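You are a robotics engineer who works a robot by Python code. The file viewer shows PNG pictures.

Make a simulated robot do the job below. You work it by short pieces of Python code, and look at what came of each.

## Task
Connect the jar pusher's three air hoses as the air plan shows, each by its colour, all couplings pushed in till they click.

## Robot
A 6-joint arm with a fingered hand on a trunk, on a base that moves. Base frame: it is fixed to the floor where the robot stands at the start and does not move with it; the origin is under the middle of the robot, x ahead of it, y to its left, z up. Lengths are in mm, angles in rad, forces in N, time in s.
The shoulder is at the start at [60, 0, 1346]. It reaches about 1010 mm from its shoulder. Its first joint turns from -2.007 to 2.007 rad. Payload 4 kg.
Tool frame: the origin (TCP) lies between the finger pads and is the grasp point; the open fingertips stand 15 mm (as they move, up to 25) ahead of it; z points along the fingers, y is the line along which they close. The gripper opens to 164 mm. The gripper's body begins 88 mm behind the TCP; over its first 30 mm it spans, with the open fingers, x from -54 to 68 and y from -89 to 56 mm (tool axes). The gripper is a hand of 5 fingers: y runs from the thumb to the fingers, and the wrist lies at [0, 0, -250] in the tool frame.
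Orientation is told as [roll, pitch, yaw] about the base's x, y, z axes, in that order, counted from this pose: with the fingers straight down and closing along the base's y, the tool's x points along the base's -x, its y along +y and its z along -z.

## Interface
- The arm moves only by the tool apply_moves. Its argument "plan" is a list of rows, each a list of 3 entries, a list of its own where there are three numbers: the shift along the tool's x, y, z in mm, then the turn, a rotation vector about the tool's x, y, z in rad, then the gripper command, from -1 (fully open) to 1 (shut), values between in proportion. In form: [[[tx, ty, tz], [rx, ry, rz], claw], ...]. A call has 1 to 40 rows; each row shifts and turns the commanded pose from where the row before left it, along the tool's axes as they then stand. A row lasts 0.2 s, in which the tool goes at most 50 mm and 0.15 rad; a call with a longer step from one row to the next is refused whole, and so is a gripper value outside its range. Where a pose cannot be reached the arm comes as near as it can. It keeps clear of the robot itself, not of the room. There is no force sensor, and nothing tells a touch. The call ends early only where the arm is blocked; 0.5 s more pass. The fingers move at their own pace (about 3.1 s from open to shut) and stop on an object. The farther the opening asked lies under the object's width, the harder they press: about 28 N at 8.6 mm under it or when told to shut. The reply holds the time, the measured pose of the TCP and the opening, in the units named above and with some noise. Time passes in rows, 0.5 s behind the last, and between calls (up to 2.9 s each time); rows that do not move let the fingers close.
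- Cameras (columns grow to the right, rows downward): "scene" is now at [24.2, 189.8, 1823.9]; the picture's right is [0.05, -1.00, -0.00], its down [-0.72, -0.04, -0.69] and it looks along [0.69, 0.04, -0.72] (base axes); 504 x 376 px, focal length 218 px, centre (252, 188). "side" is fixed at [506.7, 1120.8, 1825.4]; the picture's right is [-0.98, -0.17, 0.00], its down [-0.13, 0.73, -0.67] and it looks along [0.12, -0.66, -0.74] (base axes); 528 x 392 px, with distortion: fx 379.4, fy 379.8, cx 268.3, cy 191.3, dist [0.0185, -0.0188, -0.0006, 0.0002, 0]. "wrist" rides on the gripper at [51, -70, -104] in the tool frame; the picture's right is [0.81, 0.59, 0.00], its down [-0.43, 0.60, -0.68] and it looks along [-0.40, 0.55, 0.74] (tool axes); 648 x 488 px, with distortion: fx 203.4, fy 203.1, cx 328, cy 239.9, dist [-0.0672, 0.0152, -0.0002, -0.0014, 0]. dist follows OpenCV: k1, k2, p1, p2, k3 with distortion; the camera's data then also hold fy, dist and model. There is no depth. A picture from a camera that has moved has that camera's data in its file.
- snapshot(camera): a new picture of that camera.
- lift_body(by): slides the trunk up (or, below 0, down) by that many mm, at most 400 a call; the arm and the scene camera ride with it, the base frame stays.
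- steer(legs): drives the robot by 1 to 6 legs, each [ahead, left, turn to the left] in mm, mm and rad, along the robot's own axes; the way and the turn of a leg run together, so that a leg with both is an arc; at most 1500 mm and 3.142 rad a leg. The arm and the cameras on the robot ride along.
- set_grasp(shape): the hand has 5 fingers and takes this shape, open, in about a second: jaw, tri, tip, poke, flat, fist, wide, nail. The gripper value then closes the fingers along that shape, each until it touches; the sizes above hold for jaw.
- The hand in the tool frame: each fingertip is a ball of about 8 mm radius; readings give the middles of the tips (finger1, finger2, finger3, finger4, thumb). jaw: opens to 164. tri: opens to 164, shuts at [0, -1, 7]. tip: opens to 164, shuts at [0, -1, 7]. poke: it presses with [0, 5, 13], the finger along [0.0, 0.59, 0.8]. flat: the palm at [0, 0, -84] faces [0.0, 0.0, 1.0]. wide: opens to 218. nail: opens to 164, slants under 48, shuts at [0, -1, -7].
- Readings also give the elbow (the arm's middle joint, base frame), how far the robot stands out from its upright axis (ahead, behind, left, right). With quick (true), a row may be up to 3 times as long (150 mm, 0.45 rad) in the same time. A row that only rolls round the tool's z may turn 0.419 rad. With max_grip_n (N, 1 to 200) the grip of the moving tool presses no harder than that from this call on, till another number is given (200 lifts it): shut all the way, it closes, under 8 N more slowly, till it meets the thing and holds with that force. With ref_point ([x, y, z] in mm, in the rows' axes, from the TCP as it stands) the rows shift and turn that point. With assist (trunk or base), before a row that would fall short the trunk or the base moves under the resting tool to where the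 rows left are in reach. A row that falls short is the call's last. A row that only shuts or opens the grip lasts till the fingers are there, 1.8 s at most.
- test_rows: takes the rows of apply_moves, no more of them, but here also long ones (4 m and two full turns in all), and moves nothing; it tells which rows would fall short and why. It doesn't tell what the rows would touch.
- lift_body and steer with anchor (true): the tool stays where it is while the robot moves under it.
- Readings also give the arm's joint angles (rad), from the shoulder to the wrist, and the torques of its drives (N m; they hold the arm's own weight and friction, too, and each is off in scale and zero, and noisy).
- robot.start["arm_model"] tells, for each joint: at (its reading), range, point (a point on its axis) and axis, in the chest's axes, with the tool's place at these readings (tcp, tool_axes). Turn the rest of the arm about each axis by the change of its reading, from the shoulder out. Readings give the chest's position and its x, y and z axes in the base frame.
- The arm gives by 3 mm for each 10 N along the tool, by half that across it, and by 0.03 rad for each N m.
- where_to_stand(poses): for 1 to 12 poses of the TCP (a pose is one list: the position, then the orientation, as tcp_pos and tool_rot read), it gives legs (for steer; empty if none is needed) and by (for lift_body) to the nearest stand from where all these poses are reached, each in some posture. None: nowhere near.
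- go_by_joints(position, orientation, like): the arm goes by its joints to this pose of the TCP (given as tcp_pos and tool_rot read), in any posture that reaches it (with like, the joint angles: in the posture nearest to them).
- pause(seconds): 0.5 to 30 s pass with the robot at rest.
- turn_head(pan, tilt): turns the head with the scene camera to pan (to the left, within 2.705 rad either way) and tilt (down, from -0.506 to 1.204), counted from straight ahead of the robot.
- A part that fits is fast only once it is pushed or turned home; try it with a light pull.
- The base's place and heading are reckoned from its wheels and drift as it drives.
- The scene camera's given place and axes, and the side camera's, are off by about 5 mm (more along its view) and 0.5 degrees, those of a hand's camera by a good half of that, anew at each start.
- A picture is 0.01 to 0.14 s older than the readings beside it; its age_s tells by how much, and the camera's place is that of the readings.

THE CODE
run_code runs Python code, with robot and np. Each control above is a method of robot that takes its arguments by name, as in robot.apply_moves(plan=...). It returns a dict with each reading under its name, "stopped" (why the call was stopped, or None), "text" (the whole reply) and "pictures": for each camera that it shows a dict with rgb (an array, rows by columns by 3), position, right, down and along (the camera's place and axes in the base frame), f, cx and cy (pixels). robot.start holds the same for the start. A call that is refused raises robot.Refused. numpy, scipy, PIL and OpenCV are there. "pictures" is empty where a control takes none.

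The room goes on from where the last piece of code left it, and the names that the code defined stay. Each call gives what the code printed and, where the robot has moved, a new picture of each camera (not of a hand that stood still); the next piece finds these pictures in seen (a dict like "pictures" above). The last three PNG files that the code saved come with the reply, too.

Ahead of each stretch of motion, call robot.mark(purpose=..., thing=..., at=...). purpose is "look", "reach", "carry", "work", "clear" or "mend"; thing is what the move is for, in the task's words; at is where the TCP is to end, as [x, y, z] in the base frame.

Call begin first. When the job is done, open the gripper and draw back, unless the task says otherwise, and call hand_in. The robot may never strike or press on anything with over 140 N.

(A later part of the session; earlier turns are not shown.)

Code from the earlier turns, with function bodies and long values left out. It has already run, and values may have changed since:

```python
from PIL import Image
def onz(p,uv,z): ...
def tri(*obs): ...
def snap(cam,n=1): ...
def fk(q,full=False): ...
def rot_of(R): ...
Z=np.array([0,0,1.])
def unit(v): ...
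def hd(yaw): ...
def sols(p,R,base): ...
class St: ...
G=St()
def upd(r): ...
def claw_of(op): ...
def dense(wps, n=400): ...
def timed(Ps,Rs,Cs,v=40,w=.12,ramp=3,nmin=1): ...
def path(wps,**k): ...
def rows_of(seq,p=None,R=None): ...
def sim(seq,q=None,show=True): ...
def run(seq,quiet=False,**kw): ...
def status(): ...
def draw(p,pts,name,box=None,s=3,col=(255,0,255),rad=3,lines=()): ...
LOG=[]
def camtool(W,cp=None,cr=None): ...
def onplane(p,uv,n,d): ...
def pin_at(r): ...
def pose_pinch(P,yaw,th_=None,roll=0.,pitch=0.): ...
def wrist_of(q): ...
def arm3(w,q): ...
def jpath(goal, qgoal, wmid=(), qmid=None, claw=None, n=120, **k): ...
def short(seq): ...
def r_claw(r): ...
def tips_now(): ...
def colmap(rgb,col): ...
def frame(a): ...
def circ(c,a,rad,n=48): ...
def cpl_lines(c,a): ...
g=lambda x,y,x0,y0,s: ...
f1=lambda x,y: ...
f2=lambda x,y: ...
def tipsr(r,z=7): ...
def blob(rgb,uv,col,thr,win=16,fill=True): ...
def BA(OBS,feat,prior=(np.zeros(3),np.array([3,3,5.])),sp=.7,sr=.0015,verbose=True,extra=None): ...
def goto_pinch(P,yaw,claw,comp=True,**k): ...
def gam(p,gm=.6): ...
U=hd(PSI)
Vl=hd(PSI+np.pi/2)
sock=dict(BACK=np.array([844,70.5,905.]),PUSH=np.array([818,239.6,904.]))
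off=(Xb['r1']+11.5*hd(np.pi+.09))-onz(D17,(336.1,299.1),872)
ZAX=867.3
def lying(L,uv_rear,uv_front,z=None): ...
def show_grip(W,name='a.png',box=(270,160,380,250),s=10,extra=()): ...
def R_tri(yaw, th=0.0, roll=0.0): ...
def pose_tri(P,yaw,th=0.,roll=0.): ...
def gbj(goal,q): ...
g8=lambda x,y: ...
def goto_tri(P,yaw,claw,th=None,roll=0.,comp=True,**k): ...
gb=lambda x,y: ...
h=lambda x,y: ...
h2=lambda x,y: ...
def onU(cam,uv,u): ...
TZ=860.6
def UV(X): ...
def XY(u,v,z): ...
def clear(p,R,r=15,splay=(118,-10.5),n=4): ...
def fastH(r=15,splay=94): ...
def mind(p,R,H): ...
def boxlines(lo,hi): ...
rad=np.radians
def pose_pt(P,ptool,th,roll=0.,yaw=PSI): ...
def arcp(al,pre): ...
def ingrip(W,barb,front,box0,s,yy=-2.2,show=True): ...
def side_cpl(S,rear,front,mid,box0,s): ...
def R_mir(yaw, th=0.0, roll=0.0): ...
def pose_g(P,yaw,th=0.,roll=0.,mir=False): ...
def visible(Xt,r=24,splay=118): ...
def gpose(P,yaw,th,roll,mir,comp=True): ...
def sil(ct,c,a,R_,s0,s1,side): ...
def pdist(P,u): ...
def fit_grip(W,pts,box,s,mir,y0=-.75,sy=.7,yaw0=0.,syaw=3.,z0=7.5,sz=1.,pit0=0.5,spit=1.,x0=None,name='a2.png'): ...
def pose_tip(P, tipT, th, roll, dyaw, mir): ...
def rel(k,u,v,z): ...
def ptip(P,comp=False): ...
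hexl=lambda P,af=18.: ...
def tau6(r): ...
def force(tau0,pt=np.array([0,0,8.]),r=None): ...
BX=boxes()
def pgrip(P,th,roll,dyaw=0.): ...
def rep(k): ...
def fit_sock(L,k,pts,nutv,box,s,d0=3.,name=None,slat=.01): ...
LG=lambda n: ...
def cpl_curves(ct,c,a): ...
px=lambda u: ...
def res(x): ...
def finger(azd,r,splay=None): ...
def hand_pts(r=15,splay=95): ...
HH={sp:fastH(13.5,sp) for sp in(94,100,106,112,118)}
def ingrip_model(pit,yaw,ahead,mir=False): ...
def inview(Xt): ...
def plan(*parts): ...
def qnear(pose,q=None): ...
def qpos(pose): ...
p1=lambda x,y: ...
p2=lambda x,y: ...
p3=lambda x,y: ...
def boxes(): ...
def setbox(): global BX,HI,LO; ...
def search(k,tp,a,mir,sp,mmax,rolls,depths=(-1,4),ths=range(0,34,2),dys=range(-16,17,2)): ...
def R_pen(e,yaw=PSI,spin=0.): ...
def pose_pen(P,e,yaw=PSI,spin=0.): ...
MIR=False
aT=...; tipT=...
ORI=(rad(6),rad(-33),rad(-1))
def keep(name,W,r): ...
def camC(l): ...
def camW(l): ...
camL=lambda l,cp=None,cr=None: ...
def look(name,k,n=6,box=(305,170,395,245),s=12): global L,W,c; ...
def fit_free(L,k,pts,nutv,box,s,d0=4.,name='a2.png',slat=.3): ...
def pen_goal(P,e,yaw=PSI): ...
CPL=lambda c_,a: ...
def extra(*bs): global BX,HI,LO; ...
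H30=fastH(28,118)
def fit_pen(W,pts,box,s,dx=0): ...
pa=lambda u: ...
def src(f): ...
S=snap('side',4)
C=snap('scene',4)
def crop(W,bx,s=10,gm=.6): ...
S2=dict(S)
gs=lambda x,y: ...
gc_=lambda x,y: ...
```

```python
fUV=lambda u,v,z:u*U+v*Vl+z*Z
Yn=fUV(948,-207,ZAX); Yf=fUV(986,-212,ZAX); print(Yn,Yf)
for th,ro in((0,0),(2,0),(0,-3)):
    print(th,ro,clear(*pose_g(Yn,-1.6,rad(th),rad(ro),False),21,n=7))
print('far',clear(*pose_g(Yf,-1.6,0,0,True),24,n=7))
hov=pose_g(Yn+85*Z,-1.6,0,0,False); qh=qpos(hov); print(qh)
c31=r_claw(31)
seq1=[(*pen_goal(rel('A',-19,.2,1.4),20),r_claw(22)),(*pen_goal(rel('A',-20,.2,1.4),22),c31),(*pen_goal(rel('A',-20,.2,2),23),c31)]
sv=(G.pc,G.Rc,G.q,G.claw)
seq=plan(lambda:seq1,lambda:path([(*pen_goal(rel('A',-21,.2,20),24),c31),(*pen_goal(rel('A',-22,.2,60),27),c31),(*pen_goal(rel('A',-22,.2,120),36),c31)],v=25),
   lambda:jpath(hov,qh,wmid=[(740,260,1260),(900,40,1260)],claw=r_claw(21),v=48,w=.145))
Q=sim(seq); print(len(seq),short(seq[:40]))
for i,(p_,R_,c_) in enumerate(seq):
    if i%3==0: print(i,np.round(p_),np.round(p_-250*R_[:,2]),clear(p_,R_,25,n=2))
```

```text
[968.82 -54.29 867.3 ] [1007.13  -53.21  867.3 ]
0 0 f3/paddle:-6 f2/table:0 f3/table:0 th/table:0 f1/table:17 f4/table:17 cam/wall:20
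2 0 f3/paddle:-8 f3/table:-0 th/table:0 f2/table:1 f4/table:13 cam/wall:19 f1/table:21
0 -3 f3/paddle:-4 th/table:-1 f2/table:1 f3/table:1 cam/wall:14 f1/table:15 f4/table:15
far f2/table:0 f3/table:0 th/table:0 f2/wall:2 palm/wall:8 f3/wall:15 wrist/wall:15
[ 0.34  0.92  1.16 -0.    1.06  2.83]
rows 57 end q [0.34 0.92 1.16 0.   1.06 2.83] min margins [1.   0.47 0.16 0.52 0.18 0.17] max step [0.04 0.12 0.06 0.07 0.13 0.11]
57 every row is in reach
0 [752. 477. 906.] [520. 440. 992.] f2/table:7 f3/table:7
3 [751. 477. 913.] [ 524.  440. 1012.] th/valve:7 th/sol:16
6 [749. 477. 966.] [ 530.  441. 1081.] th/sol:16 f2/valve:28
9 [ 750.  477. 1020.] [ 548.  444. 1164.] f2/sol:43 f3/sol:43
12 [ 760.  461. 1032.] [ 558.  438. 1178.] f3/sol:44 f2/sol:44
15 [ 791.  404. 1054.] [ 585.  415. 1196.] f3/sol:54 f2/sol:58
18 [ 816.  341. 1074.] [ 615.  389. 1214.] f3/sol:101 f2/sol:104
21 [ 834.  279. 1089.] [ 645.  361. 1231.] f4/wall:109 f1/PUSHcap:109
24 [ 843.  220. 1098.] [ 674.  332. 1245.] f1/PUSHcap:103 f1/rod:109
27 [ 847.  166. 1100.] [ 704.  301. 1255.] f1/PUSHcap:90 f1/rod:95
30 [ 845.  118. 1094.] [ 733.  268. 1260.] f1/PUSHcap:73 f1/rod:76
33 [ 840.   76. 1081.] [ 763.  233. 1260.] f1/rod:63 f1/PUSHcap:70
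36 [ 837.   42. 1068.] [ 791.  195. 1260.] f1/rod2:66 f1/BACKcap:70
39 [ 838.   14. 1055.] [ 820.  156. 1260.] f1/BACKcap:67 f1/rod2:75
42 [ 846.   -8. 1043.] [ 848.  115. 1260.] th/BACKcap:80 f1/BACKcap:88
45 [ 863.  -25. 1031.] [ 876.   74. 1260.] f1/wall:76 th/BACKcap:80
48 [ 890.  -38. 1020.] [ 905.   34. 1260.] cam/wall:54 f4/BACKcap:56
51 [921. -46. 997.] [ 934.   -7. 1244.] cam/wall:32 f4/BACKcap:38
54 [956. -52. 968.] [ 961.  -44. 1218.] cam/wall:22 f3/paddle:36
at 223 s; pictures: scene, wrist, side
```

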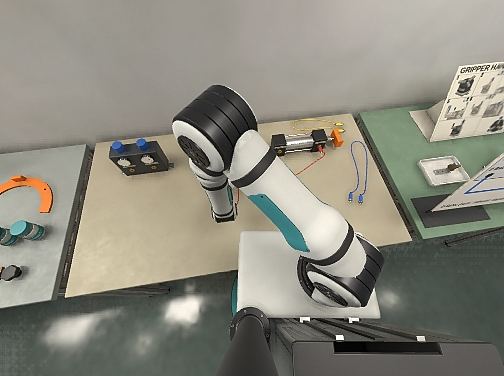

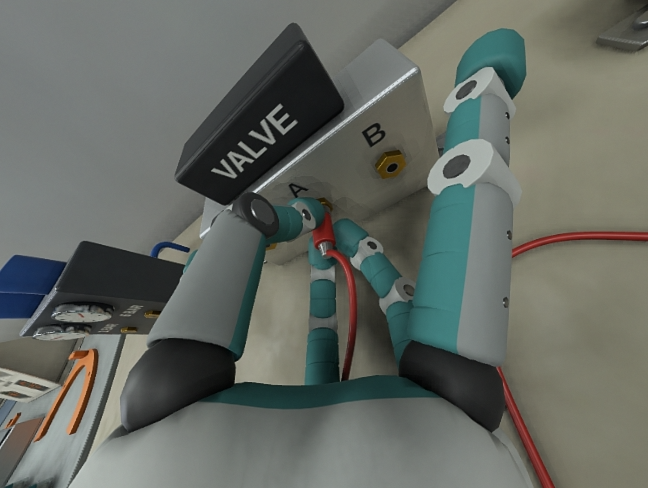

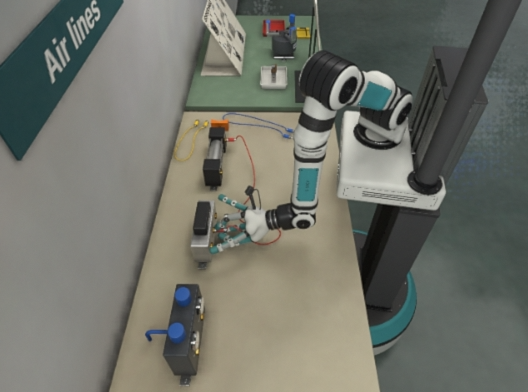

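```python
_boxes0=boxes
def boxes():
    B=[b for b in _boxes0() if b[0]!='paddle']
    B.append(('paddle',(844,-161,TZ+24),(912,-137,TZ+68)))
    for k in PLUG:
        u,v,z=UV(sock[k]); B.append(('cpl'+k,(u-36,v-6,z-6),(u,v+6,z+6)))
    return B
PLUG=['BACK','A']; setbox()
print(MIR,ORI,tipT,aT)
for th,ro,dy in((0,0,0),(4,0,0),(4,0,-.1),(4,0,.1)):
    print('near mir',th,ro,dy,clear(*pose_g(Yn,-1.6+dy,rad(th),rad(ro),True),23,n=7))
    print('far mir',th,ro,dy,clear(*pose_g(Yf,-1.6+dy,rad(th),rad(ro-2),True),23,n=7))
for k,mir in(('PUSH',False),('PUSH',True),('B',True),('B',False),('P',False),('P',True),('R1',False),('R1',True)):
    tp,a_=ingrip_model(4,-4,26,mir)
    for mm in(4,8):
        print(k,mir,mm,search(k,tp,a_,mir,100,mm,range(-70,71,10),ths=range(0,22,2),dys=range(-12,13,2)))
```

```text
False (np.float64(0.10471975511965978), np.float64(-0.5759586531581288), np.float64(-0.017453292519943295)) [27.1  -3.17 10.22] [ 1.   -0.06  0.05]
near mir 0 0 0 f2/table:0 f3/table:0 th/table:0 f1/table:17 f4/table:17 f1/paddle:19 th/paddle:26
far mir 0 0 0 th/table:-1 f2/table:1 f3/table:1 f2/wall:5 palm/wall:11 f1/table:16 f4/table:16
near mir 4 0 0 f2/table:-1 th/table:0 f3/table:1 f1/table:9 f1/paddle:20 th/paddle:22 f4/table:25
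far mir 4 0 0 th/table:-1 f2/table:-0 f3/table:2 f2/wall:4 f1/table:8 palm/wall:10 f3/wall:16
near mir 4 0 -0.1 f2/table:-1 th/table:0 f3/table:1 f1/table:9 th/paddle:17 f4/table:25 f1/paddle:28
far mir 4 0 -0.1 th/table:-1 f2/table:-0 f2/wall:1 f3/table:2 f1/table:8 palm/wall:9 wrist/wall:18
near mir 4 0 0.1 f2/table:-1 th/table:0 f3/table:1 f1/table:9 f1/paddle:12 f1/BACKcap:15 f4/table:25
far mir 4 0 0.1 th/table:-1 f2/table:-0 f3/table:2 f2/wall:7 f1/table:8 palm/wall:11 f3/wall:13
PUSH False 4 (3.1, 'f2/PUSHcap', 'th', 6, 'ro', -40, 'dy', -2, 'mis', 2.8)
PUSH False 8 (4.2, 'f1/PUSHcap', 'th', 10, 'ro', -40, 'dy', -2, 'mis', 6.3)
PUSH True 4 (-3.4, 'f4/PUSHcap', 'th', 4, 'ro', 70, 'dy', -8, 'mis', 4.0)
PUSH True 8 (-1.6, 'f4/PUSHcap', 'th', 4, 'ro', 70, 'dy', -12, 'mis', 8.0)
B True 4 (3.4, 'f4/valve', 'th', 6, 'ro', -50, 'dy', -2, 'mis', 2.8)
B True 8 (4.5, 'f4/valve', 'th', 10, 'ro', -40, 'dy', 0, 'mis', 7.2)
B False 4 (-2.9, 'f1/valve', 'th', 6, 'ro', 30, 'dy', -4, 'mis', 2.0)
B False 8 (-2.0, 'f1/valve', 'th', 8, 'ro', 70, 'dy', -10, 'mis', 7.2)
P False 4 (3.1, 'f1/valve', 'th', 6, 'ro', -50, 'dy', -2, 'mis', 2.8)
P False 8 (4.1, 'f1/valve', 'th', 10, 'ro', -40, 'dy', 0, 'mis', 7.2)
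P True 4 (-2.9, 'f4/valve', 'th', 6, 'ro', 30, 'dy', -4, 'mis', 2.0)
P True 8 (-2.2, 'f4/valve', 'th', 8, 'ro', 70, 'dy', -10, 'mis', 7.2)
R1 False 4 (-6.0, 'f1/reg', 'th', 2, 'ro', -70, 'dy', -6, 'mis', 2.8)
R1 False 8 (-5.7, 'f1/reg', 'th', 0, 'ro', -70, 'dy', -8, 'mis', 5.6)
R1 True 4 (-10.8, 'f4/reg', 'th', 4, 'ro', 70, 'dy', -8, 'mis', 4.0)
R1 True 8 (-9.3, 'f4/reg', 'th', 4, 'ro', 70, 'dy', -12, 'mis', 8.0)
at 223 s; pictures: none, as the robot has not moved
```

```python
hov=pose_g(Yn+90*Z-4*U,-1.52,0,0,False); qh=qpos(hov)
robot.mark(purpose='clear',thing='red coupling in valve port A',at=[float(x) for x in pen_goal(rel('A',-22,.2,120),36)[0]])
s1=plan(lambda:seq1,lambda:path([(*pen_goal(rel('A',-21,.2,20),24),c31),(*pen_goal(rel('A',-22,.2,60),27),c31),(*pen_goal(rel('A',-22,.2,125),36),c31)],v=25))
run(s1,max_grip_n=200)
W=snap('wrist',4); keep('r2w',W,G.r); Image.fromarray(gam(W,.7)['rgb']).resize((1296,976),Image.BICUBIC).save('a1.png')
S=snap('side',4); Image.fromarray(crop(S,(180,150,310,270),9,.8)).save('a2.png')
```

```text
t 225.8 p [ 749.   476.8 1034.2] err [-0.9  0.1  3.1] rot err mrad [ 2.4 -2.2 -0.8] open 44.4
 tips [[113.6, -36.4, -10.3], [18.1, 25.0, 6.9], [-17.7, 25.7, 6.2], [-113.1, -36.6, -11.4], [-0.2, -31.2, 7.0]]
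 q [-0.899, 0.262, 0.0, 2.396, -2.016, 0.648, -0.541] tau [0.74, -14.14, 1.03, -5.18, -0.26, 0.85, -0.2]
at 226 s; pictures: scene, wrist, side, a1.png, a2.png
```

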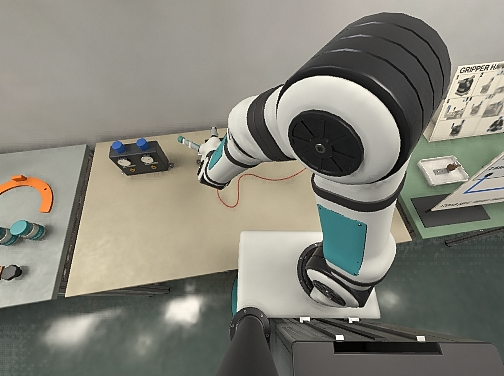

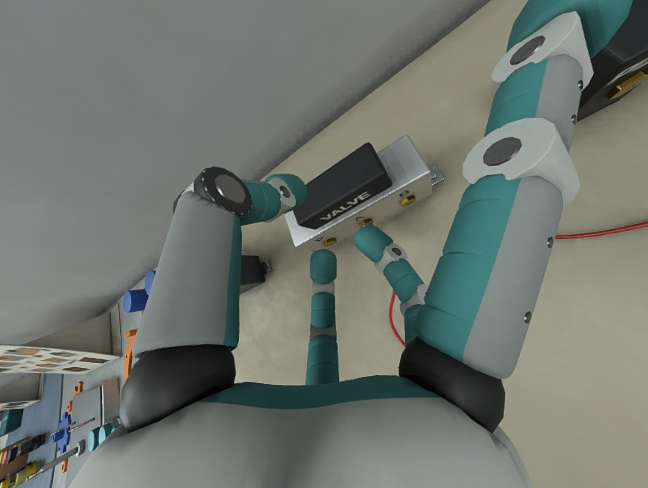

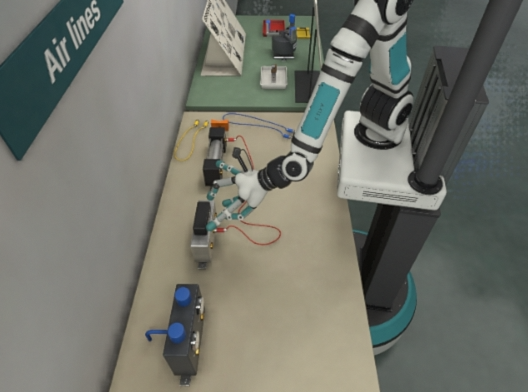

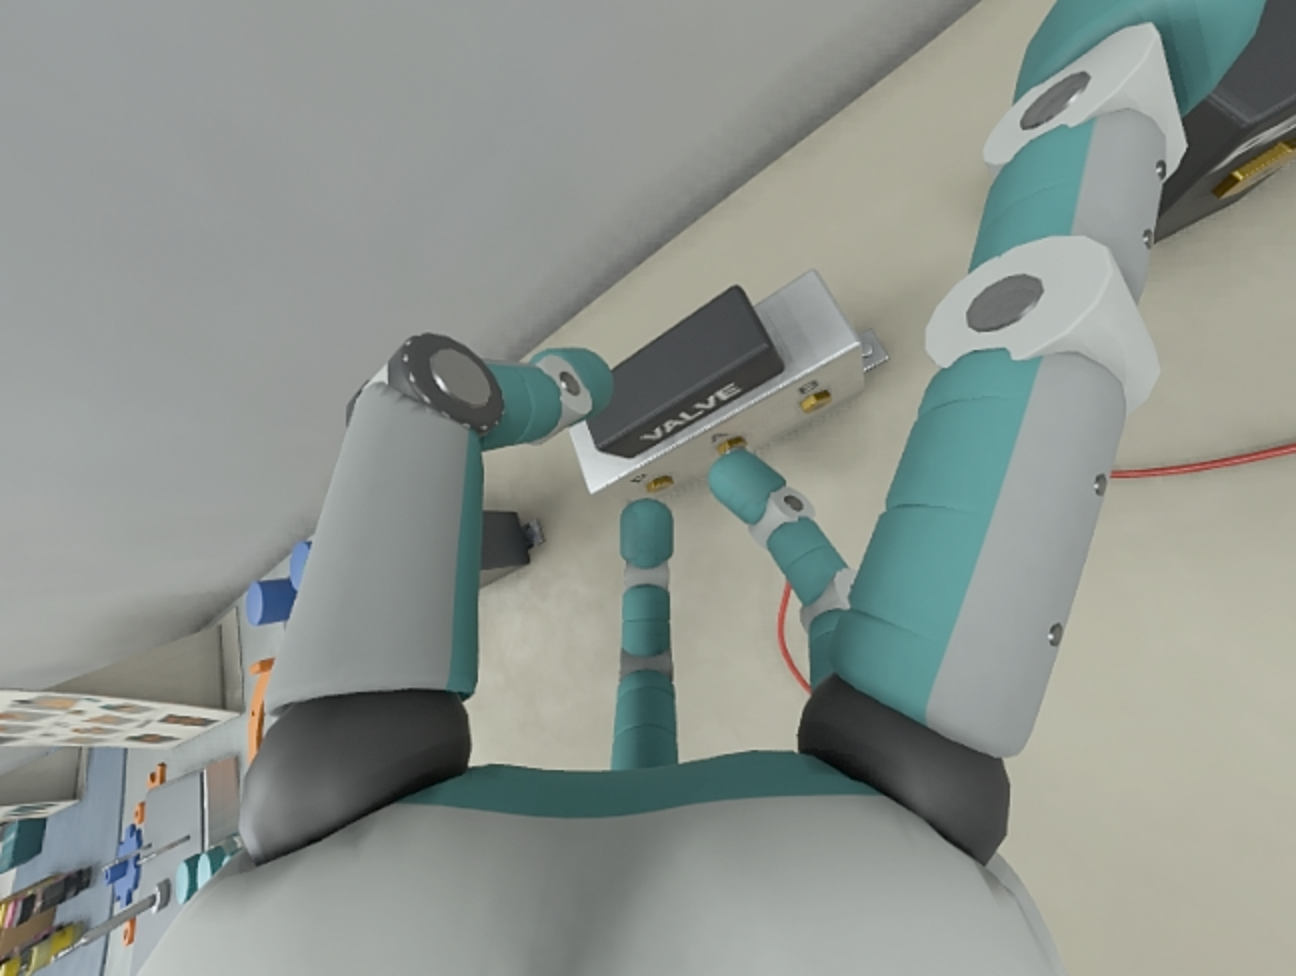

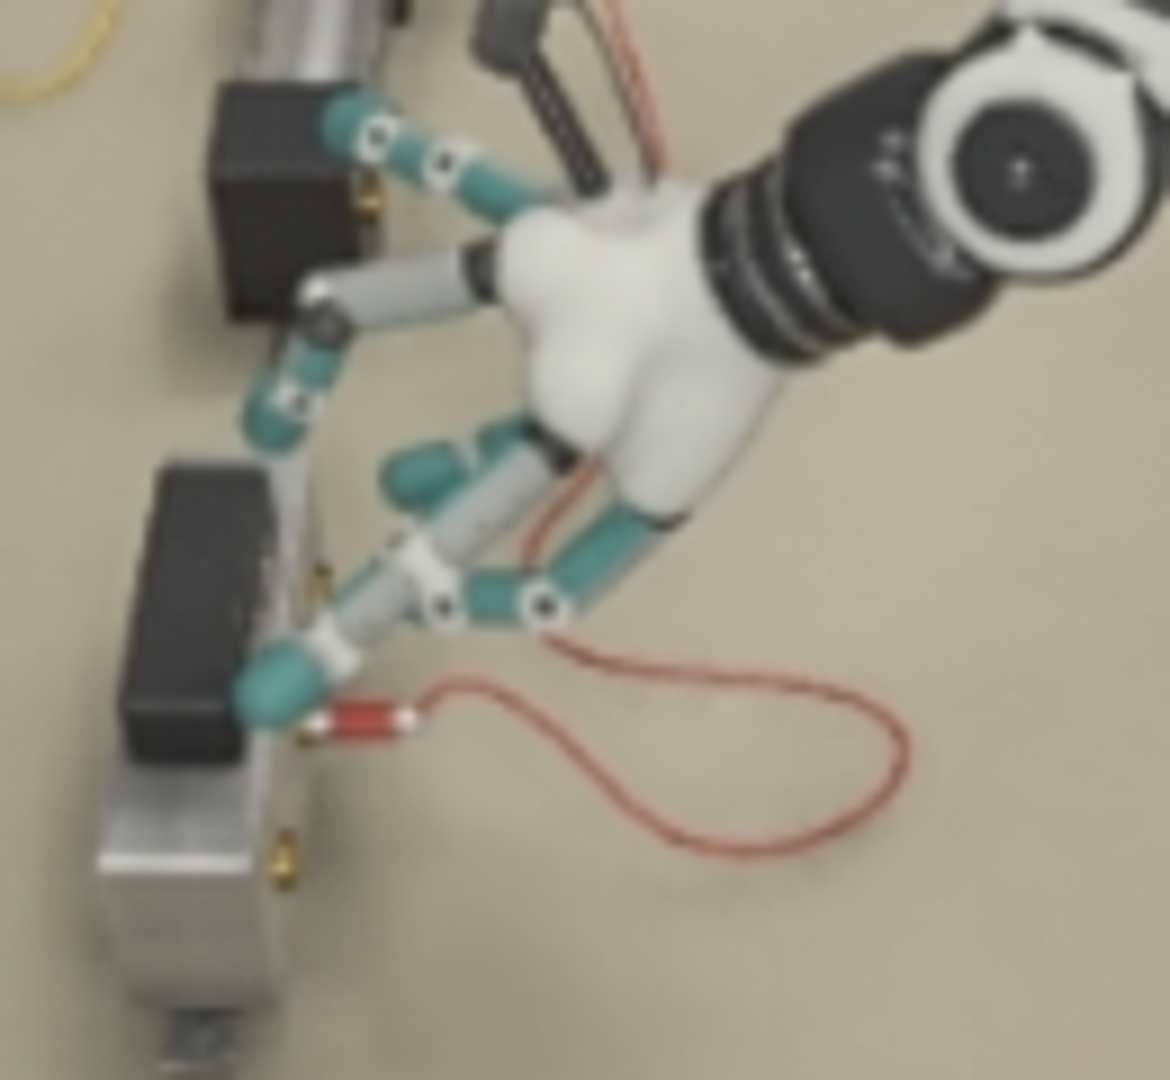

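```python
robot.mark(purpose='reach',thing='yellow hose, first coupling',at=[float(x) for x in pose_g(Yn,-1.52,0,0,False)[0]])
seq=jpath(hov,qh,wmid=[(740,260,1260),(895,40,1258)],claw=r_claw(22),v=48,w=.145)
Q=sim(seq); print(len(seq),short(seq[:40]), min(mind(p_,R_,H30)[0] for p_,R_,c_ in seq))
run(seq)
W=snap('wrist',6); keep('y1a',W,G.r); Image.fromarray(gam(W,.7)['rgb']).resize((1296,976),Image.BICUBIC).save('a1.png')
S=snap('side',4); Image.fromarray(crop(S,(150,40,290,170),9,.8)).save('a2.png')
```

```text
rows 46 end q [0.34 0.91 1.17 0.   1.06 2.75] min margins [1.06 0.47 0.17 0.84 0.35 0.25] max step [0.04 0.05 0.07 0.06 0.01 0.09]
46 every row is in reach 18.7078460074473
t 236.5 p [963.8 -56.6 968.2] err [-0.1 -1.6  2.9] rot err mrad [ 1.   0.  -6.6] open 28.8
 tips [[113.6, -36.4, -10.3], [13.2, 18.3, 7.3], [-13.6, 18.3, 6.3], [-113.1, -36.6, -11.4], [-0.7, -21.8, 7.0]]
 q [0.339, 0.89, 0.0, 1.187, 0.0, 1.063, 2.756] tau [0.2, -28.49, 1.02, -7.78, 0.08, -0.27, -0.17]
at 237 s; pictures: scene, wrist, side, a1.png, a2.png
```

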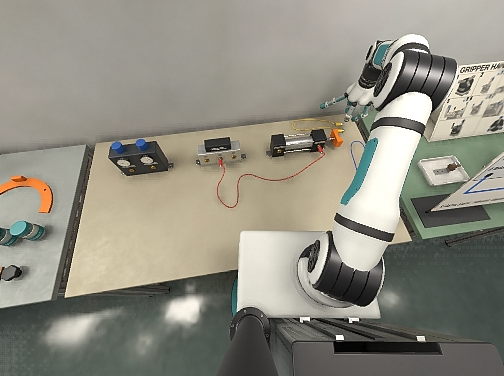

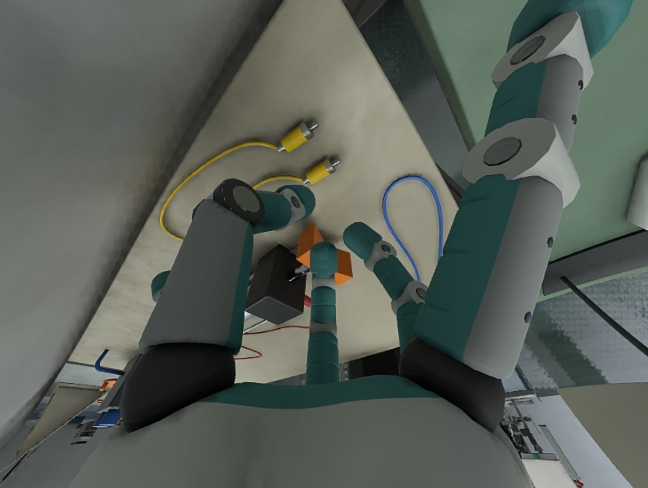

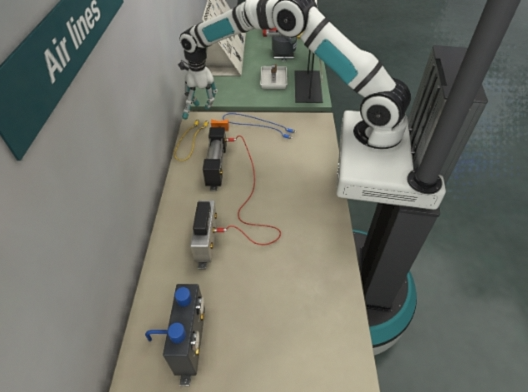

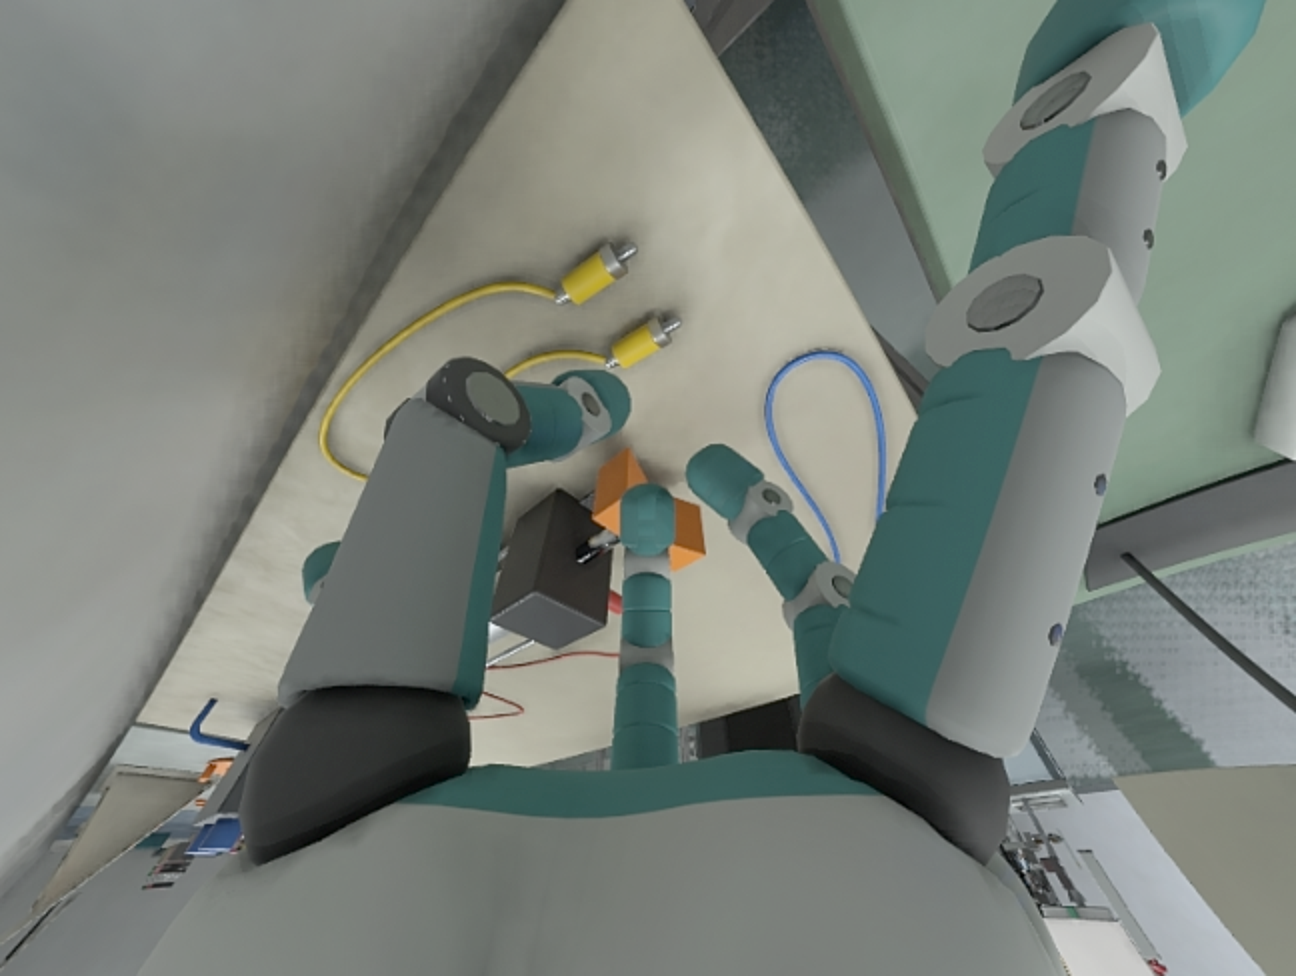

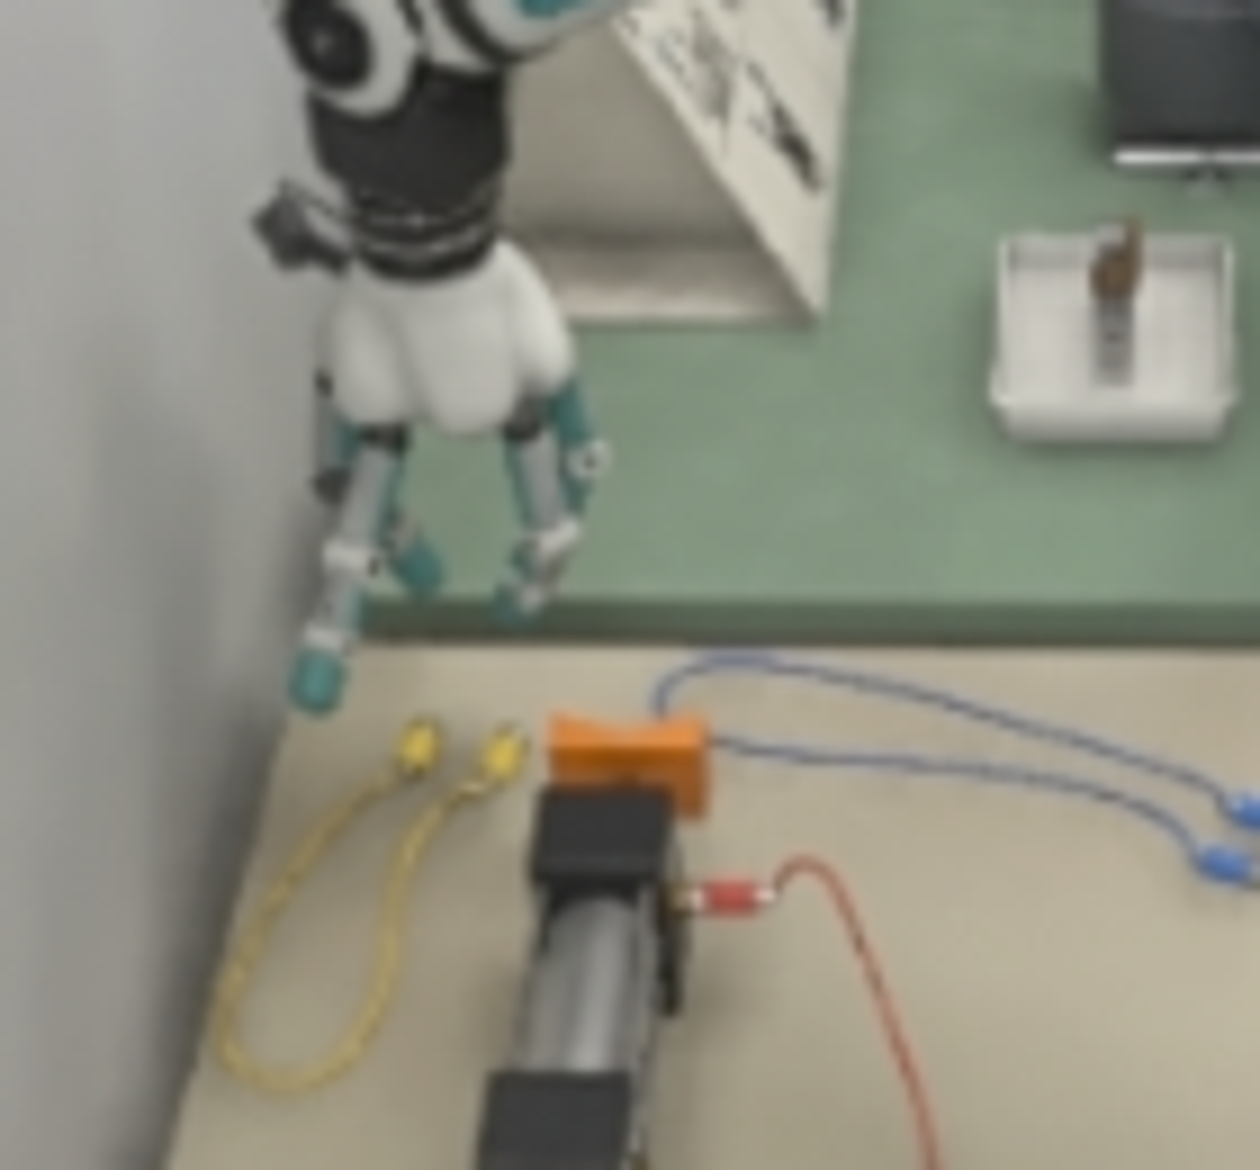

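```python
print(G.cp, fk(G.q)[0]@G.cR.T+G.cp, G.pc)
Image.fromarray(crop(W,(265,105,365,205),12,.7)).save('a1.png')
Image.fromarray(crop(W,(240,210,370,330),10,.6)).save('a2.png')
L=LOG[-1]; print(W['position'],camL(L)['position'])
for l in LOG[-12:]: print(l['name'],np.round(l['p']-l['pc'],1),np.round(l['cp'],1))
```

```text
[ 272.   167.8 1190. ] [963.37 -56.71 969.35] [963.87 -54.98 965.3 ]
[1036.3 -104.7 1072.1] [1034.1  -103.15 1062.4 ]
r2m [ 2.9 -0.9  2.1] [ 270.3  171.  1190.7]
r2n [1.8 0.6 2.4] [ 270.2  171.  1190.7]
r2o [1.3 0.6 2.6] [ 270.1  171.  1190.7]
r2p [-0.  -0.   2.3] [ 270.3  170.9 1190.7]
r2q [-2.  -0.9  3.8] [ 269.8  170.7 1190.7]
r2r [-3.8 -1.6  3.1] [ 269.1  169.9 1189.6]
r2s [-4.7 -1.7  1. ] [ 268.8  169.9 1189.6]
r2t [-6.7 -1.8  1. ] [ 268.7  170.9 1189.5]
r2u [ 4.5 -0.2  1.1] [ 272.6  170.9 1190.7]
r2v [5.6 1.  0.8] [ 271.4  170.3 1189.6]
r2w [-0.9  0.1  3.1] [ 270.3  171.  1190.5]
y1a [-0.1 -1.6  2.9] [ 272.   167.8 1190. ]
at 237 s; pictures: a1.png, a2.png
```

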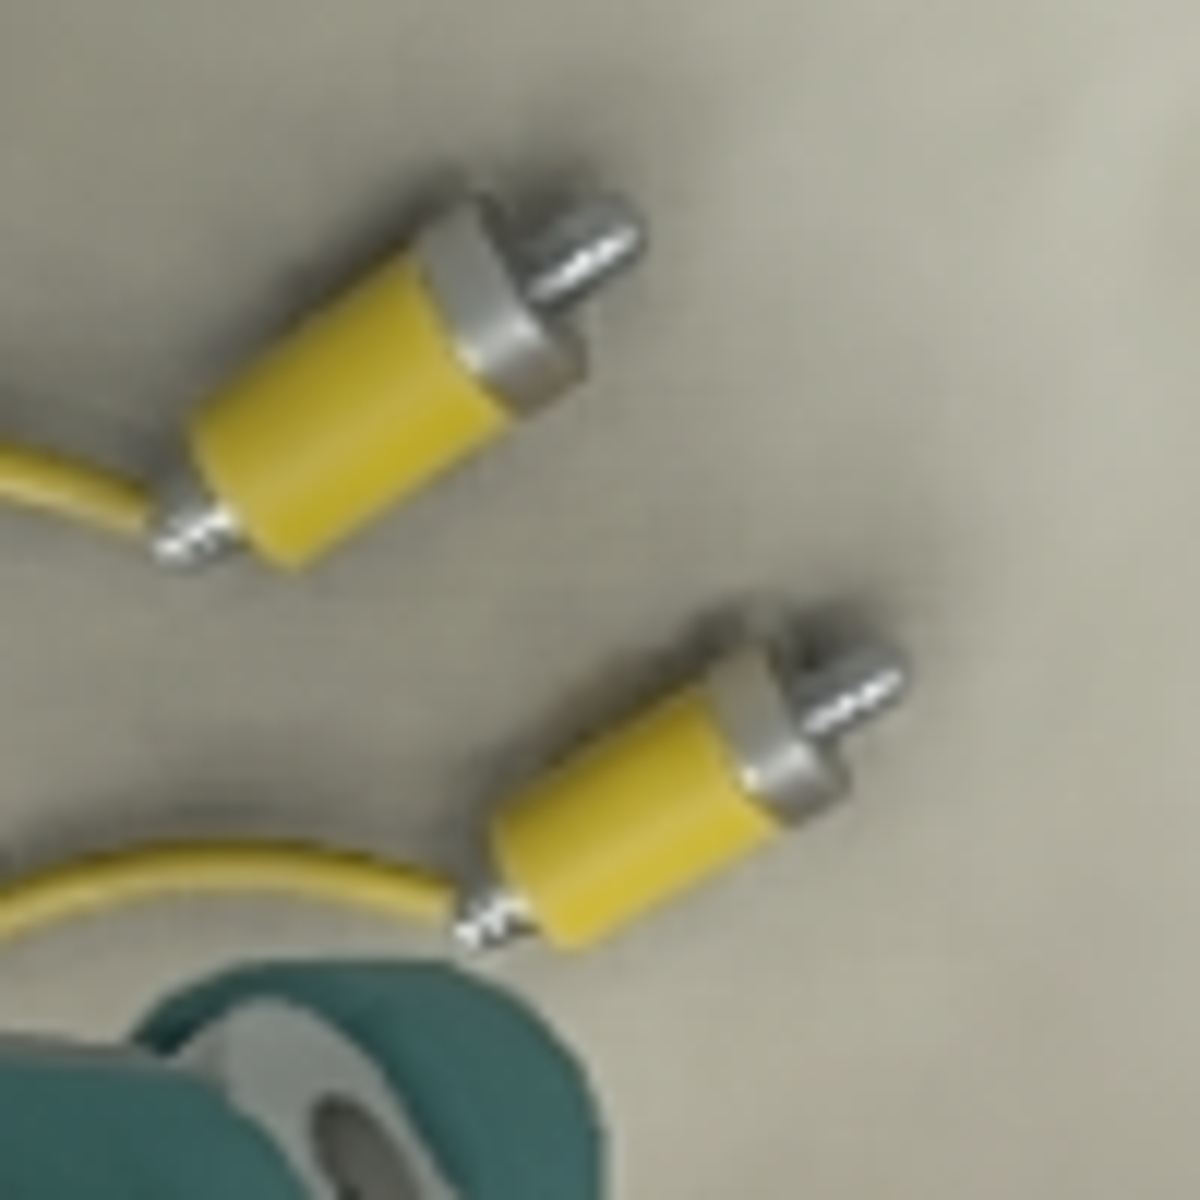

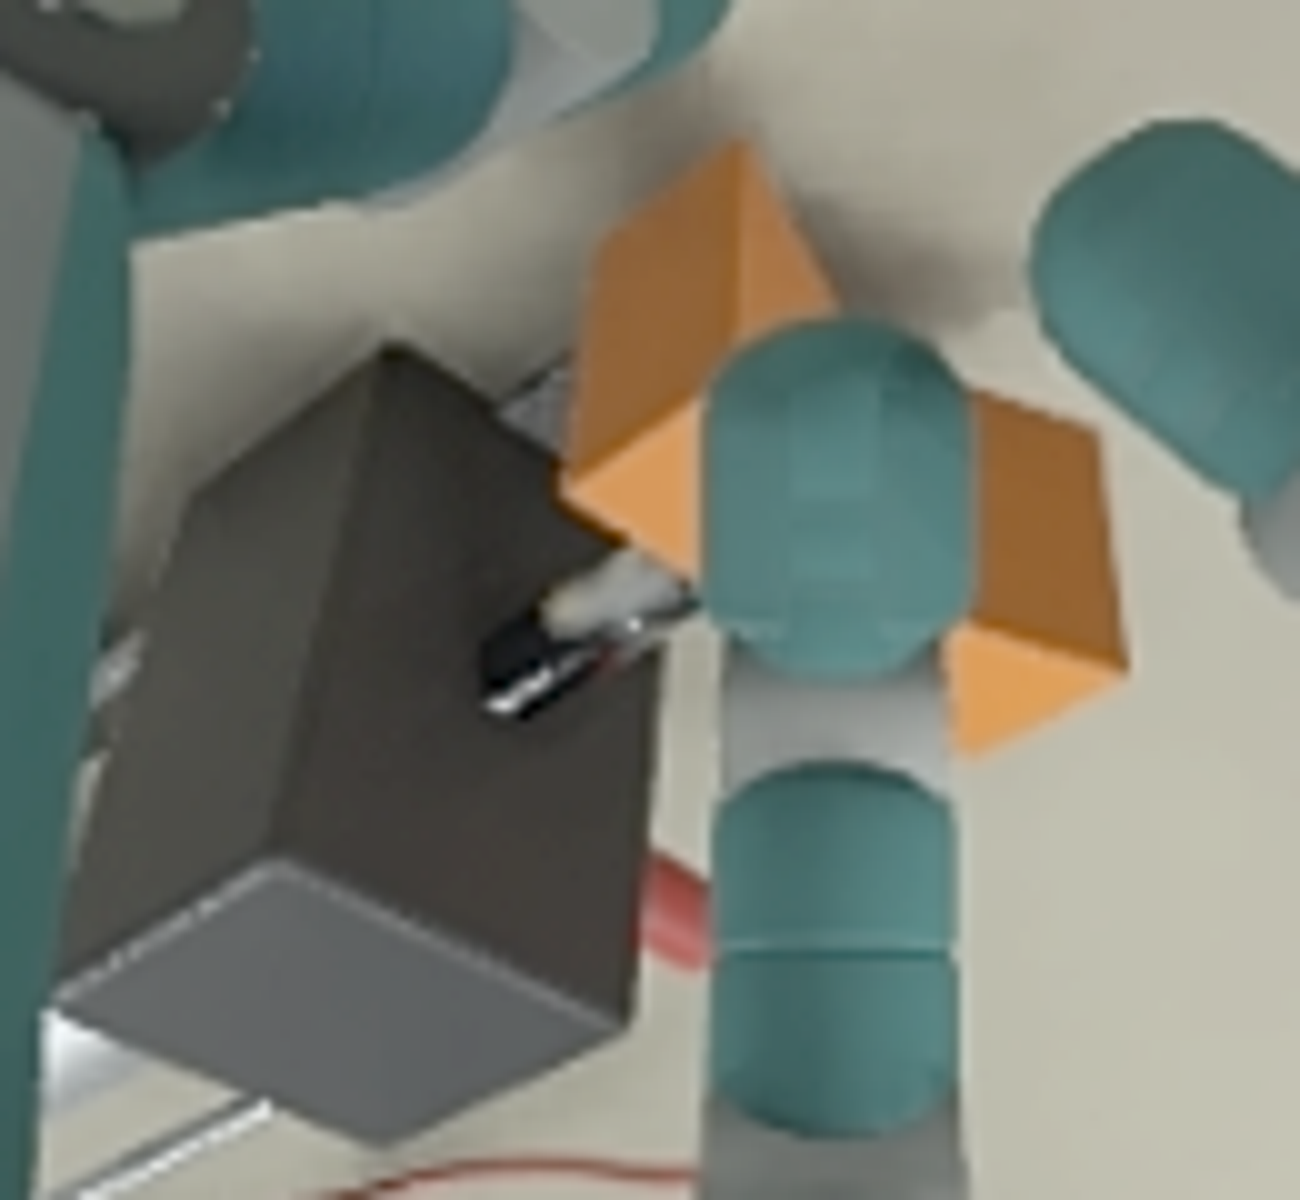

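```python
L=LOG[-1]; c=camL(L)
g1=lambda x,y:g(x,y,265,105,12); g2=lambda x,y:g(x,y,240,210,10)
rn,yn=lying(L,g1(532,890),g1(742,752)); rf,yf=lying(L,g1(243,500),g1(462,338)); print(UV(rn),UV(rf))
print('cap foot',UV(onz(c,g2(388,343),TZ)),UV(onz(c,g2(192,495),TZ)))
capf=onz(c,g2(388,343),TZ)
print('cap top',[UV(onz(c,g2(*a_),944.2)) for a_ in((280,860),(630,1025),(45,1005))])
for zl in(880,884,888): print(zl,[UV(onz(c,g2(*a_),zl)) for a_ in((745,138),(600,245),(1100,432))],[UV(onz(c,g2(*a_),2*905-zl)) for a_ in((563,490),(1128,668))])
print('table edge',[UV(onz(c,(x/2,y/2),TZ)) for x,y in((565,0),(400,262),(310,420))],[UV(onz(c,(x/2,y/2),TZ)) for x,y in((685,0),(870,330))])
print(UV(c['position']))
```

```text
rear [965.21 -37.58 867.3 ] len 21.7 yaw -1.551
rear [1003.55  -38.17  867.3 ] len 21.2 yaw -1.567
[ 947.08 -189.93  867.3 ] [ 984.85 -196.59  867.3 ]
cap foot [906.39 -88.38 860.6 ] [906.36 -42.32 860.6 ]
cap top [array([907.01, -93.21, 944.2 ]), array([857.6 , -94.64, 944.2 ]), array([906.61, -46.63, 944.2 ])]
880 [array([ 908.91, -160.58,  880.  ]), array([ 909.05, -136.66,  880.  ]), array([ 843.75, -160.79,  880.  ])] [array([ 916.44, -146.33,  930.  ]), array([ 857.15, -169.51,  930.  ])]
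884 [array([ 911.01, -162.88,  884.  ]), array([ 911.15, -139.49,  884.  ]), array([ 847.28, -163.09,  884.  ])] [array([ 913.77, -142.73,  926.  ]), array([ 852.69, -166.6 ,  926.  ])]
888 [array([ 913.11, -165.19,  888.  ]), array([ 913.25, -142.32,  888.  ]), array([ 850.81, -165.38,  888.  ])] [array([ 911.1 , -139.12,  922.  ]), array([ 848.23, -163.7 ,  922.  ])]
table edge [array([1048.05, -266.5 ,  860.6 ]), array([1046.86, -147.51,  860.6 ]), array([1044.84,  -20.9 ,  860.6 ])] [array([1021.34, -296.36,  860.6 ]), array([ 869.6, -295.3,  860.6])]
[1004.72 -265.58 1062.4 ]
at 237 s; pictures: none, as the robot has not moved
```

```python
def boxes():
    B=[b for b in _boxes0() if b[0]!='paddle']
    B.append(('paddle',(848,-164.5,887),(912,-140,923)))
    for k in PLUG:
        u,v,z=UV(sock[k]); B.append(('cpl'+k,(u-36,v-6,z-6),(u,v+6,z+6)))
    return B
setbox()
gcn=rn+10.5*hd(yn)-1.0*Z
for yw in(-1.55,-1.45,-1.35,-1.25,-1.15):
    for th,ro in((0,0),(-2,0),(0,-2)):
        print(yw,th,ro,[x for x in clear(*pose_g(gcn,yw,rad(th),rad(ro),False),20,n=9).split() if 'table' not in x])
```

```text
-1.55 0 0 ['f3/paddle:-11', 'cam/wall:19', 'f3/prod:27', 'palm/paddle:38']
-1.55 -2 0 ['f3/paddle:-9', 'cam/wall:20', 'f3/prod:28', 'palm/paddle:40']
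-1.55 0 -2 ['f3/paddle:-11', 'cam/wall:15', 'f3/prod:29', 'palm/paddle:39']
-1.45 0 0 ['f3/paddle:-7', 'cam/wall:13', 'f3/prod:27', 'palm/paddle:38']
-1.45 -2 0 ['f3/paddle:-5', 'cam/wall:13', 'f3/prod:29', 'palm/paddle:39']
-1.45 0 -2 ['f3/paddle:-7', 'cam/wall:9', 'f3/prod:29', 'palm/paddle:40']
-1.35 0 0 ['f3/paddle:-3', 'cam/wall:7', 'f3/prod:29', 'palm/paddle:38']
-1.35 -2 0 ['f3/paddle:-1', 'cam/wall:7', 'f3/prod:31', 'palm/paddle:39']
-1.35 0 -2 ['f3/paddle:-3', 'cam/wall:3', 'f3/prod:30', 'palm/paddle:39']
-1.25 0 0 ['f3/paddle:2', 'cam/wall:3', 'f3/prod:32', 'f4/paddle:37']
-1.25 -2 0 ['cam/wall:2', 'f3/paddle:4', 'f3/prod:33', 'f4/paddle:38']
-1.25 0 -2 ['cam/wall:-2', 'f3/paddle:2', 'f3/prod:32', 'palm/paddle:39']
-1.15 0 0 ['cam/wall:-1', 'f3/paddle:7', 'f4/paddle:31', 'f1/wall:33']
-1.15 -2 0 ['cam/wall:-2', 'f3/paddle:9', 'f4/paddle:31', 'f1/wall:33']
-1.15 0 -2 ['cam/wall:-5', 'f3/paddle:7', 'f1/wall:32', 'f4/paddle:33']
at 237 s; pictures: none, as the robot has not moved
```

```python
tp,a_=ingrip_model(3,-4,26,True)
print('      '+''.join('%16d'%ro for ro in(-20,-10,0,15,30,45,60,75)))
for th,dy in((6,-4),(8,-4),(10,-4),(12,-4),(14,-4),(8,2),(10,2),(12,0),(8,-10),(10,-10),(12,-8)):
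    R_=pose_tip(sock['PUSH'],tp,rad(th),0,rad(dy),True)[1]; mis=np.degrees(np.arccos((R_@a_)@U))
    row=[min(mind(*pose_tip(sock['PUSH']+d*U,tp,rad(th),rad(ro),rad(dy),True),HH[103]) for d in(-1,4)) for ro in(-20,-10,0,15,30,45,60,75)]
    print(th,dy,'mis%.0f'%mis,''.join('%5.1f %-10s'%(m[0],m[1][:10]) for m in row))
print(sorted(HH))
for l in LOG:
    if l['name'].startswith('r2') or l['name'].startswith('r1'): print(l['name'],np.round(np.hypot(l['tips'][:,0],l['tips'][:,1]),1),end=' | ')
```

```text
-20             -10               0              15              30              45              60              75
Traceback (most recent call last):
  File "code176", line 5, in <module>
    row=[min(mind(*pose_tip(sock['PUSH']+d*U,tp,rad(th),rad(ro),rad(dy),True),HH[103]) for d in(-1,4)) for ro in(-20,-10,0,15,30,45,60,75)]
         ~~~^^^^^^^^^^^^^^^^^^^^^^^^^^^^^^^^^^^^^^^^^^^^^^^^^^^^^^^^^^^^^^^^^^^^^^^^^^^^^^^^^^^^^^^^^^
  File "code176", line 5, in <genexpr>
    row=[min(mind(*pose_tip(sock['PUSH']+d*U,tp,rad(th),rad(ro),rad(dy),True),HH[103]) for d in(-1,4)) for ro in(-20,-10,0,15,30,45,60,75)]
                                                                              ~~^^^^^
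KeyError: 103
at 237 s; pictures: none, as the robot has not moved
```

```python
def HM(r,sp):
    H=hand_pts(r,sp); return (np.array([h[1] for h in H]),np.array([h[2] for h in H]),[h[0] for h in H])
print(sorted(HH))
H103=HM(15.5,103)
print('      '+''.join('%16d'%ro for ro in(-20,-10,0,15,30,45,60,75)))
for th,dy in((6,-4),(8,-4),(10,-4),(12,-4),(14,-4),(8,2),(10,2),(12,0),(8,-10),(10,-10),(12,-8)):
    R_=pose_tip(sock['PUSH'],tp,rad(th),0,rad(dy),True)[1]; mis=np.degrees(np.arccos((R_@a_)@U))
    row=[min(mind(*pose_tip(sock['PUSH']+d*U,tp,rad(th),rad(ro),rad(dy),True),H103) for d in(-1,4)) for ro in(-20,-10,0,15,30,45,60,75)]
    print(th,dy,'mis%.0f'%mis,''.join('%5.1f %-10s'%(m[0],m[1][:10]) for m in row))
for l in LOG:
    if l['name'][:2] in('r2','r1'): print(l['name'],np.round(np.hypot(l['tips'][:,0],l['tips'][:,1])).astype(int),end=' | ')
```

```text
[94, 100, 106, 112, 118]
                   -20             -10               0              15              30              45              60              75
6 -4 mis3  -4.6 f4/rod2    -5.3 f4/PUSHcap -5.4 f4/PUSHcap -2.9 f4/PUSHcap -2.1 f4/PUSHcap -3.1 f4/PUSHcap -6.9 f4/PUSHcap -1.7 f4/PUSHcap
8 -4 mis5  -4.6 f4/rod2    -5.0 f4/PUSHcap -5.2 f4/PUSHcap -2.9 f4/PUSHcap -2.1 f4/PUSHcap -2.9 f4/PUSHcap -6.7 f4/PUSHcap -1.8 f4/PUSHcap
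10 -4 mis7  -4.4 f4/rod2    -4.7 f4/PUSHcap -5.3 f4/PUSHcap -3.0 f4/PUSHcap -2.0 f4/PUSHcap -2.8 f4/PUSHcap -6.4 f4/PUSHcap -1.8 f4/PUSHcap
12 -4 mis9  -4.4 f4/rod2    -4.1 f4/PUSHcap -5.4 f4/PUSHcap -2.9 f4/PUSHcap -1.9 f4/PUSHcap -2.7 f4/PUSHcap -6.4 f4/PUSHcap -1.7 f4/PUSHcap
14 -4 mis11  -4.4 f4/rod2    -3.9 f4/PUSHcap -5.4 f4/PUSHcap -2.7 f4/PUSHcap -1.6 f4/PUSHcap -2.5 f4/PUSHcap -6.3 f4/PUSHcap -1.5 f4/PUSHcap
8 2 mis8  -7.9 f4/rod2    -4.0 f4/rod2    -4.6 f4/PUSHcap -4.5 f4/PUSHcap -2.5 f4/PUSHcap -1.8 f4/PUSHcap -3.4 f4/PUSHcap -5.2 f4/PUSHcap
10 2 mis9  -7.4 f4/rod2    -4.1 f4/rod2    -4.4 f4/PUSHcap -4.4 f4/PUSHcap -2.3 f4/PUSHcap -1.6 f4/PUSHcap -3.2 f4/PUSHcap -5.3 f4/PUSHcap
12 0 mis10  -6.9 f4/rod2    -3.2 f4/rod2    -6.0 f4/PUSHcap -3.8 f4/PUSHcap -1.9 f4/PUSHcap -1.7 f4/PUSHcap -4.1 f4/PUSHcap -4.0 f4/PUSHcap
8 -10 mis8  -4.5 f4/PUSHcap -5.7 f4/PUSHcap -3.7 f4/PUSHcap -2.1 f4/PUSHcap -2.5 f4/PUSHcap -5.4 f4/PUSHcap -3.1 f4/PUSHcap  1.0 f4/PUSHcap
10 -10 mis9  -4.2 f4/PUSHcap -5.6 f4/PUSHcap -3.4 f4/PUSHcap -2.2 f4/PUSHcap -2.4 f4/PUSHcap -5.1 f4/PUSHcap -3.0 f4/PUSHcap  1.1 f4/PUSHcap
12 -8 mis10  -2.2 f4/rod2    -6.0 f4/PUSHcap -4.1 f4/PUSHcap -2.3 f4/PUSHcap -2.1 f4/PUSHcap -4.0 f4/PUSHcap -4.2 f4/PUSHcap  0.4 f4/PUSHcap
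r1a [119  24  24 119  24] | r1b [119  24  24 119  24] | r1c [112  14  14 113  13] | r1d [94 15 14 96 13] | r1e [100  15  15  99  14] | r1f [ 97  15  13 102  13] | r1f [ 97  15  13 102  13] | r1g [94 15 13 98 13] | r1h [94 15 13 95 13] | r1i [93 13 11 95 12] | r1j [93 13 11 93 13] | r1k [93 12 12 93 12] | r1l [111  20  20 111  20] | r1m [100  14  14  97  11] | r1n [93 14 14 95 11] | r1o [93 14 15 95 11] | r1p [116  22  23 117  22] | r2a [119  23  25 117  23] | r2b [119  23  25 117  23] | r2c [118  15  14 117  14] | r2d [104  12  14  93  14] | r2e [104  12  14  93  14] | r2f [104  12  14  93  14] | r2g [104  12  14  93  13] | r2h [104  12  16  93  13] | r2i [104  12  15  93  13] | r2j [116  23  23 118  22] | r2k [116  23  23 118  22] | r2l [118  29  27 118  30] | r2m [118  34  33 118  33] | r2n [108  14  13 109  14] | r2o [103  13  12  98  13] | r2p [105  13  12  94  13] | r2q [105  12  12  94  13] | r2r [105  12  12  94  12] | r2s [105  12  12  94  12] | r2t [105  13  12  94  11] | r2u [105  12  12  94  11] | r2v [105  13  13  94  13] | r2w [119  31  31 119  31] |
at 237 s; pictures: none, as the robot has not moved
```

```python
S2=dict(S); S2['position']=np.array(S['position'])+off
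tw=lambda X:G.pc+G.Rc@np.array(X,float)
sph=lambda c_,r_:circ(c_,unit(c_-S2['position']),r_)
ls=[sph(tw(t),8) for t in G.tips]+[sph(tw([56,-77,-113]),18),sph(tw(finger(126,22)[1]),9.5),sph(tw(finger(270,22)[1]),9.5),sph(tw(finger(54,22)[1]),9.5)]
draw(gam(S2,.8),[],'a1.png',(168,50,228,128),15,lines=ls,col=(255,0,255))
ct=camL(LOG[-1]); sph2=lambda c_,r_:circ(c_,unit(c_-ct['position']),r_)
ls=[sph2(tw(p_),r_) for az in(54,126,270) for p_,r_ in zip(finger(az,22)[1:],(9.5,9,8.5))]
draw(gam(ct,.7),[],'a2.png',(190,160,450,390),5,lines=ls,col=(255,0,255)); 0
```

```text
at 237 s; pictures: a1.png, a2.png
```

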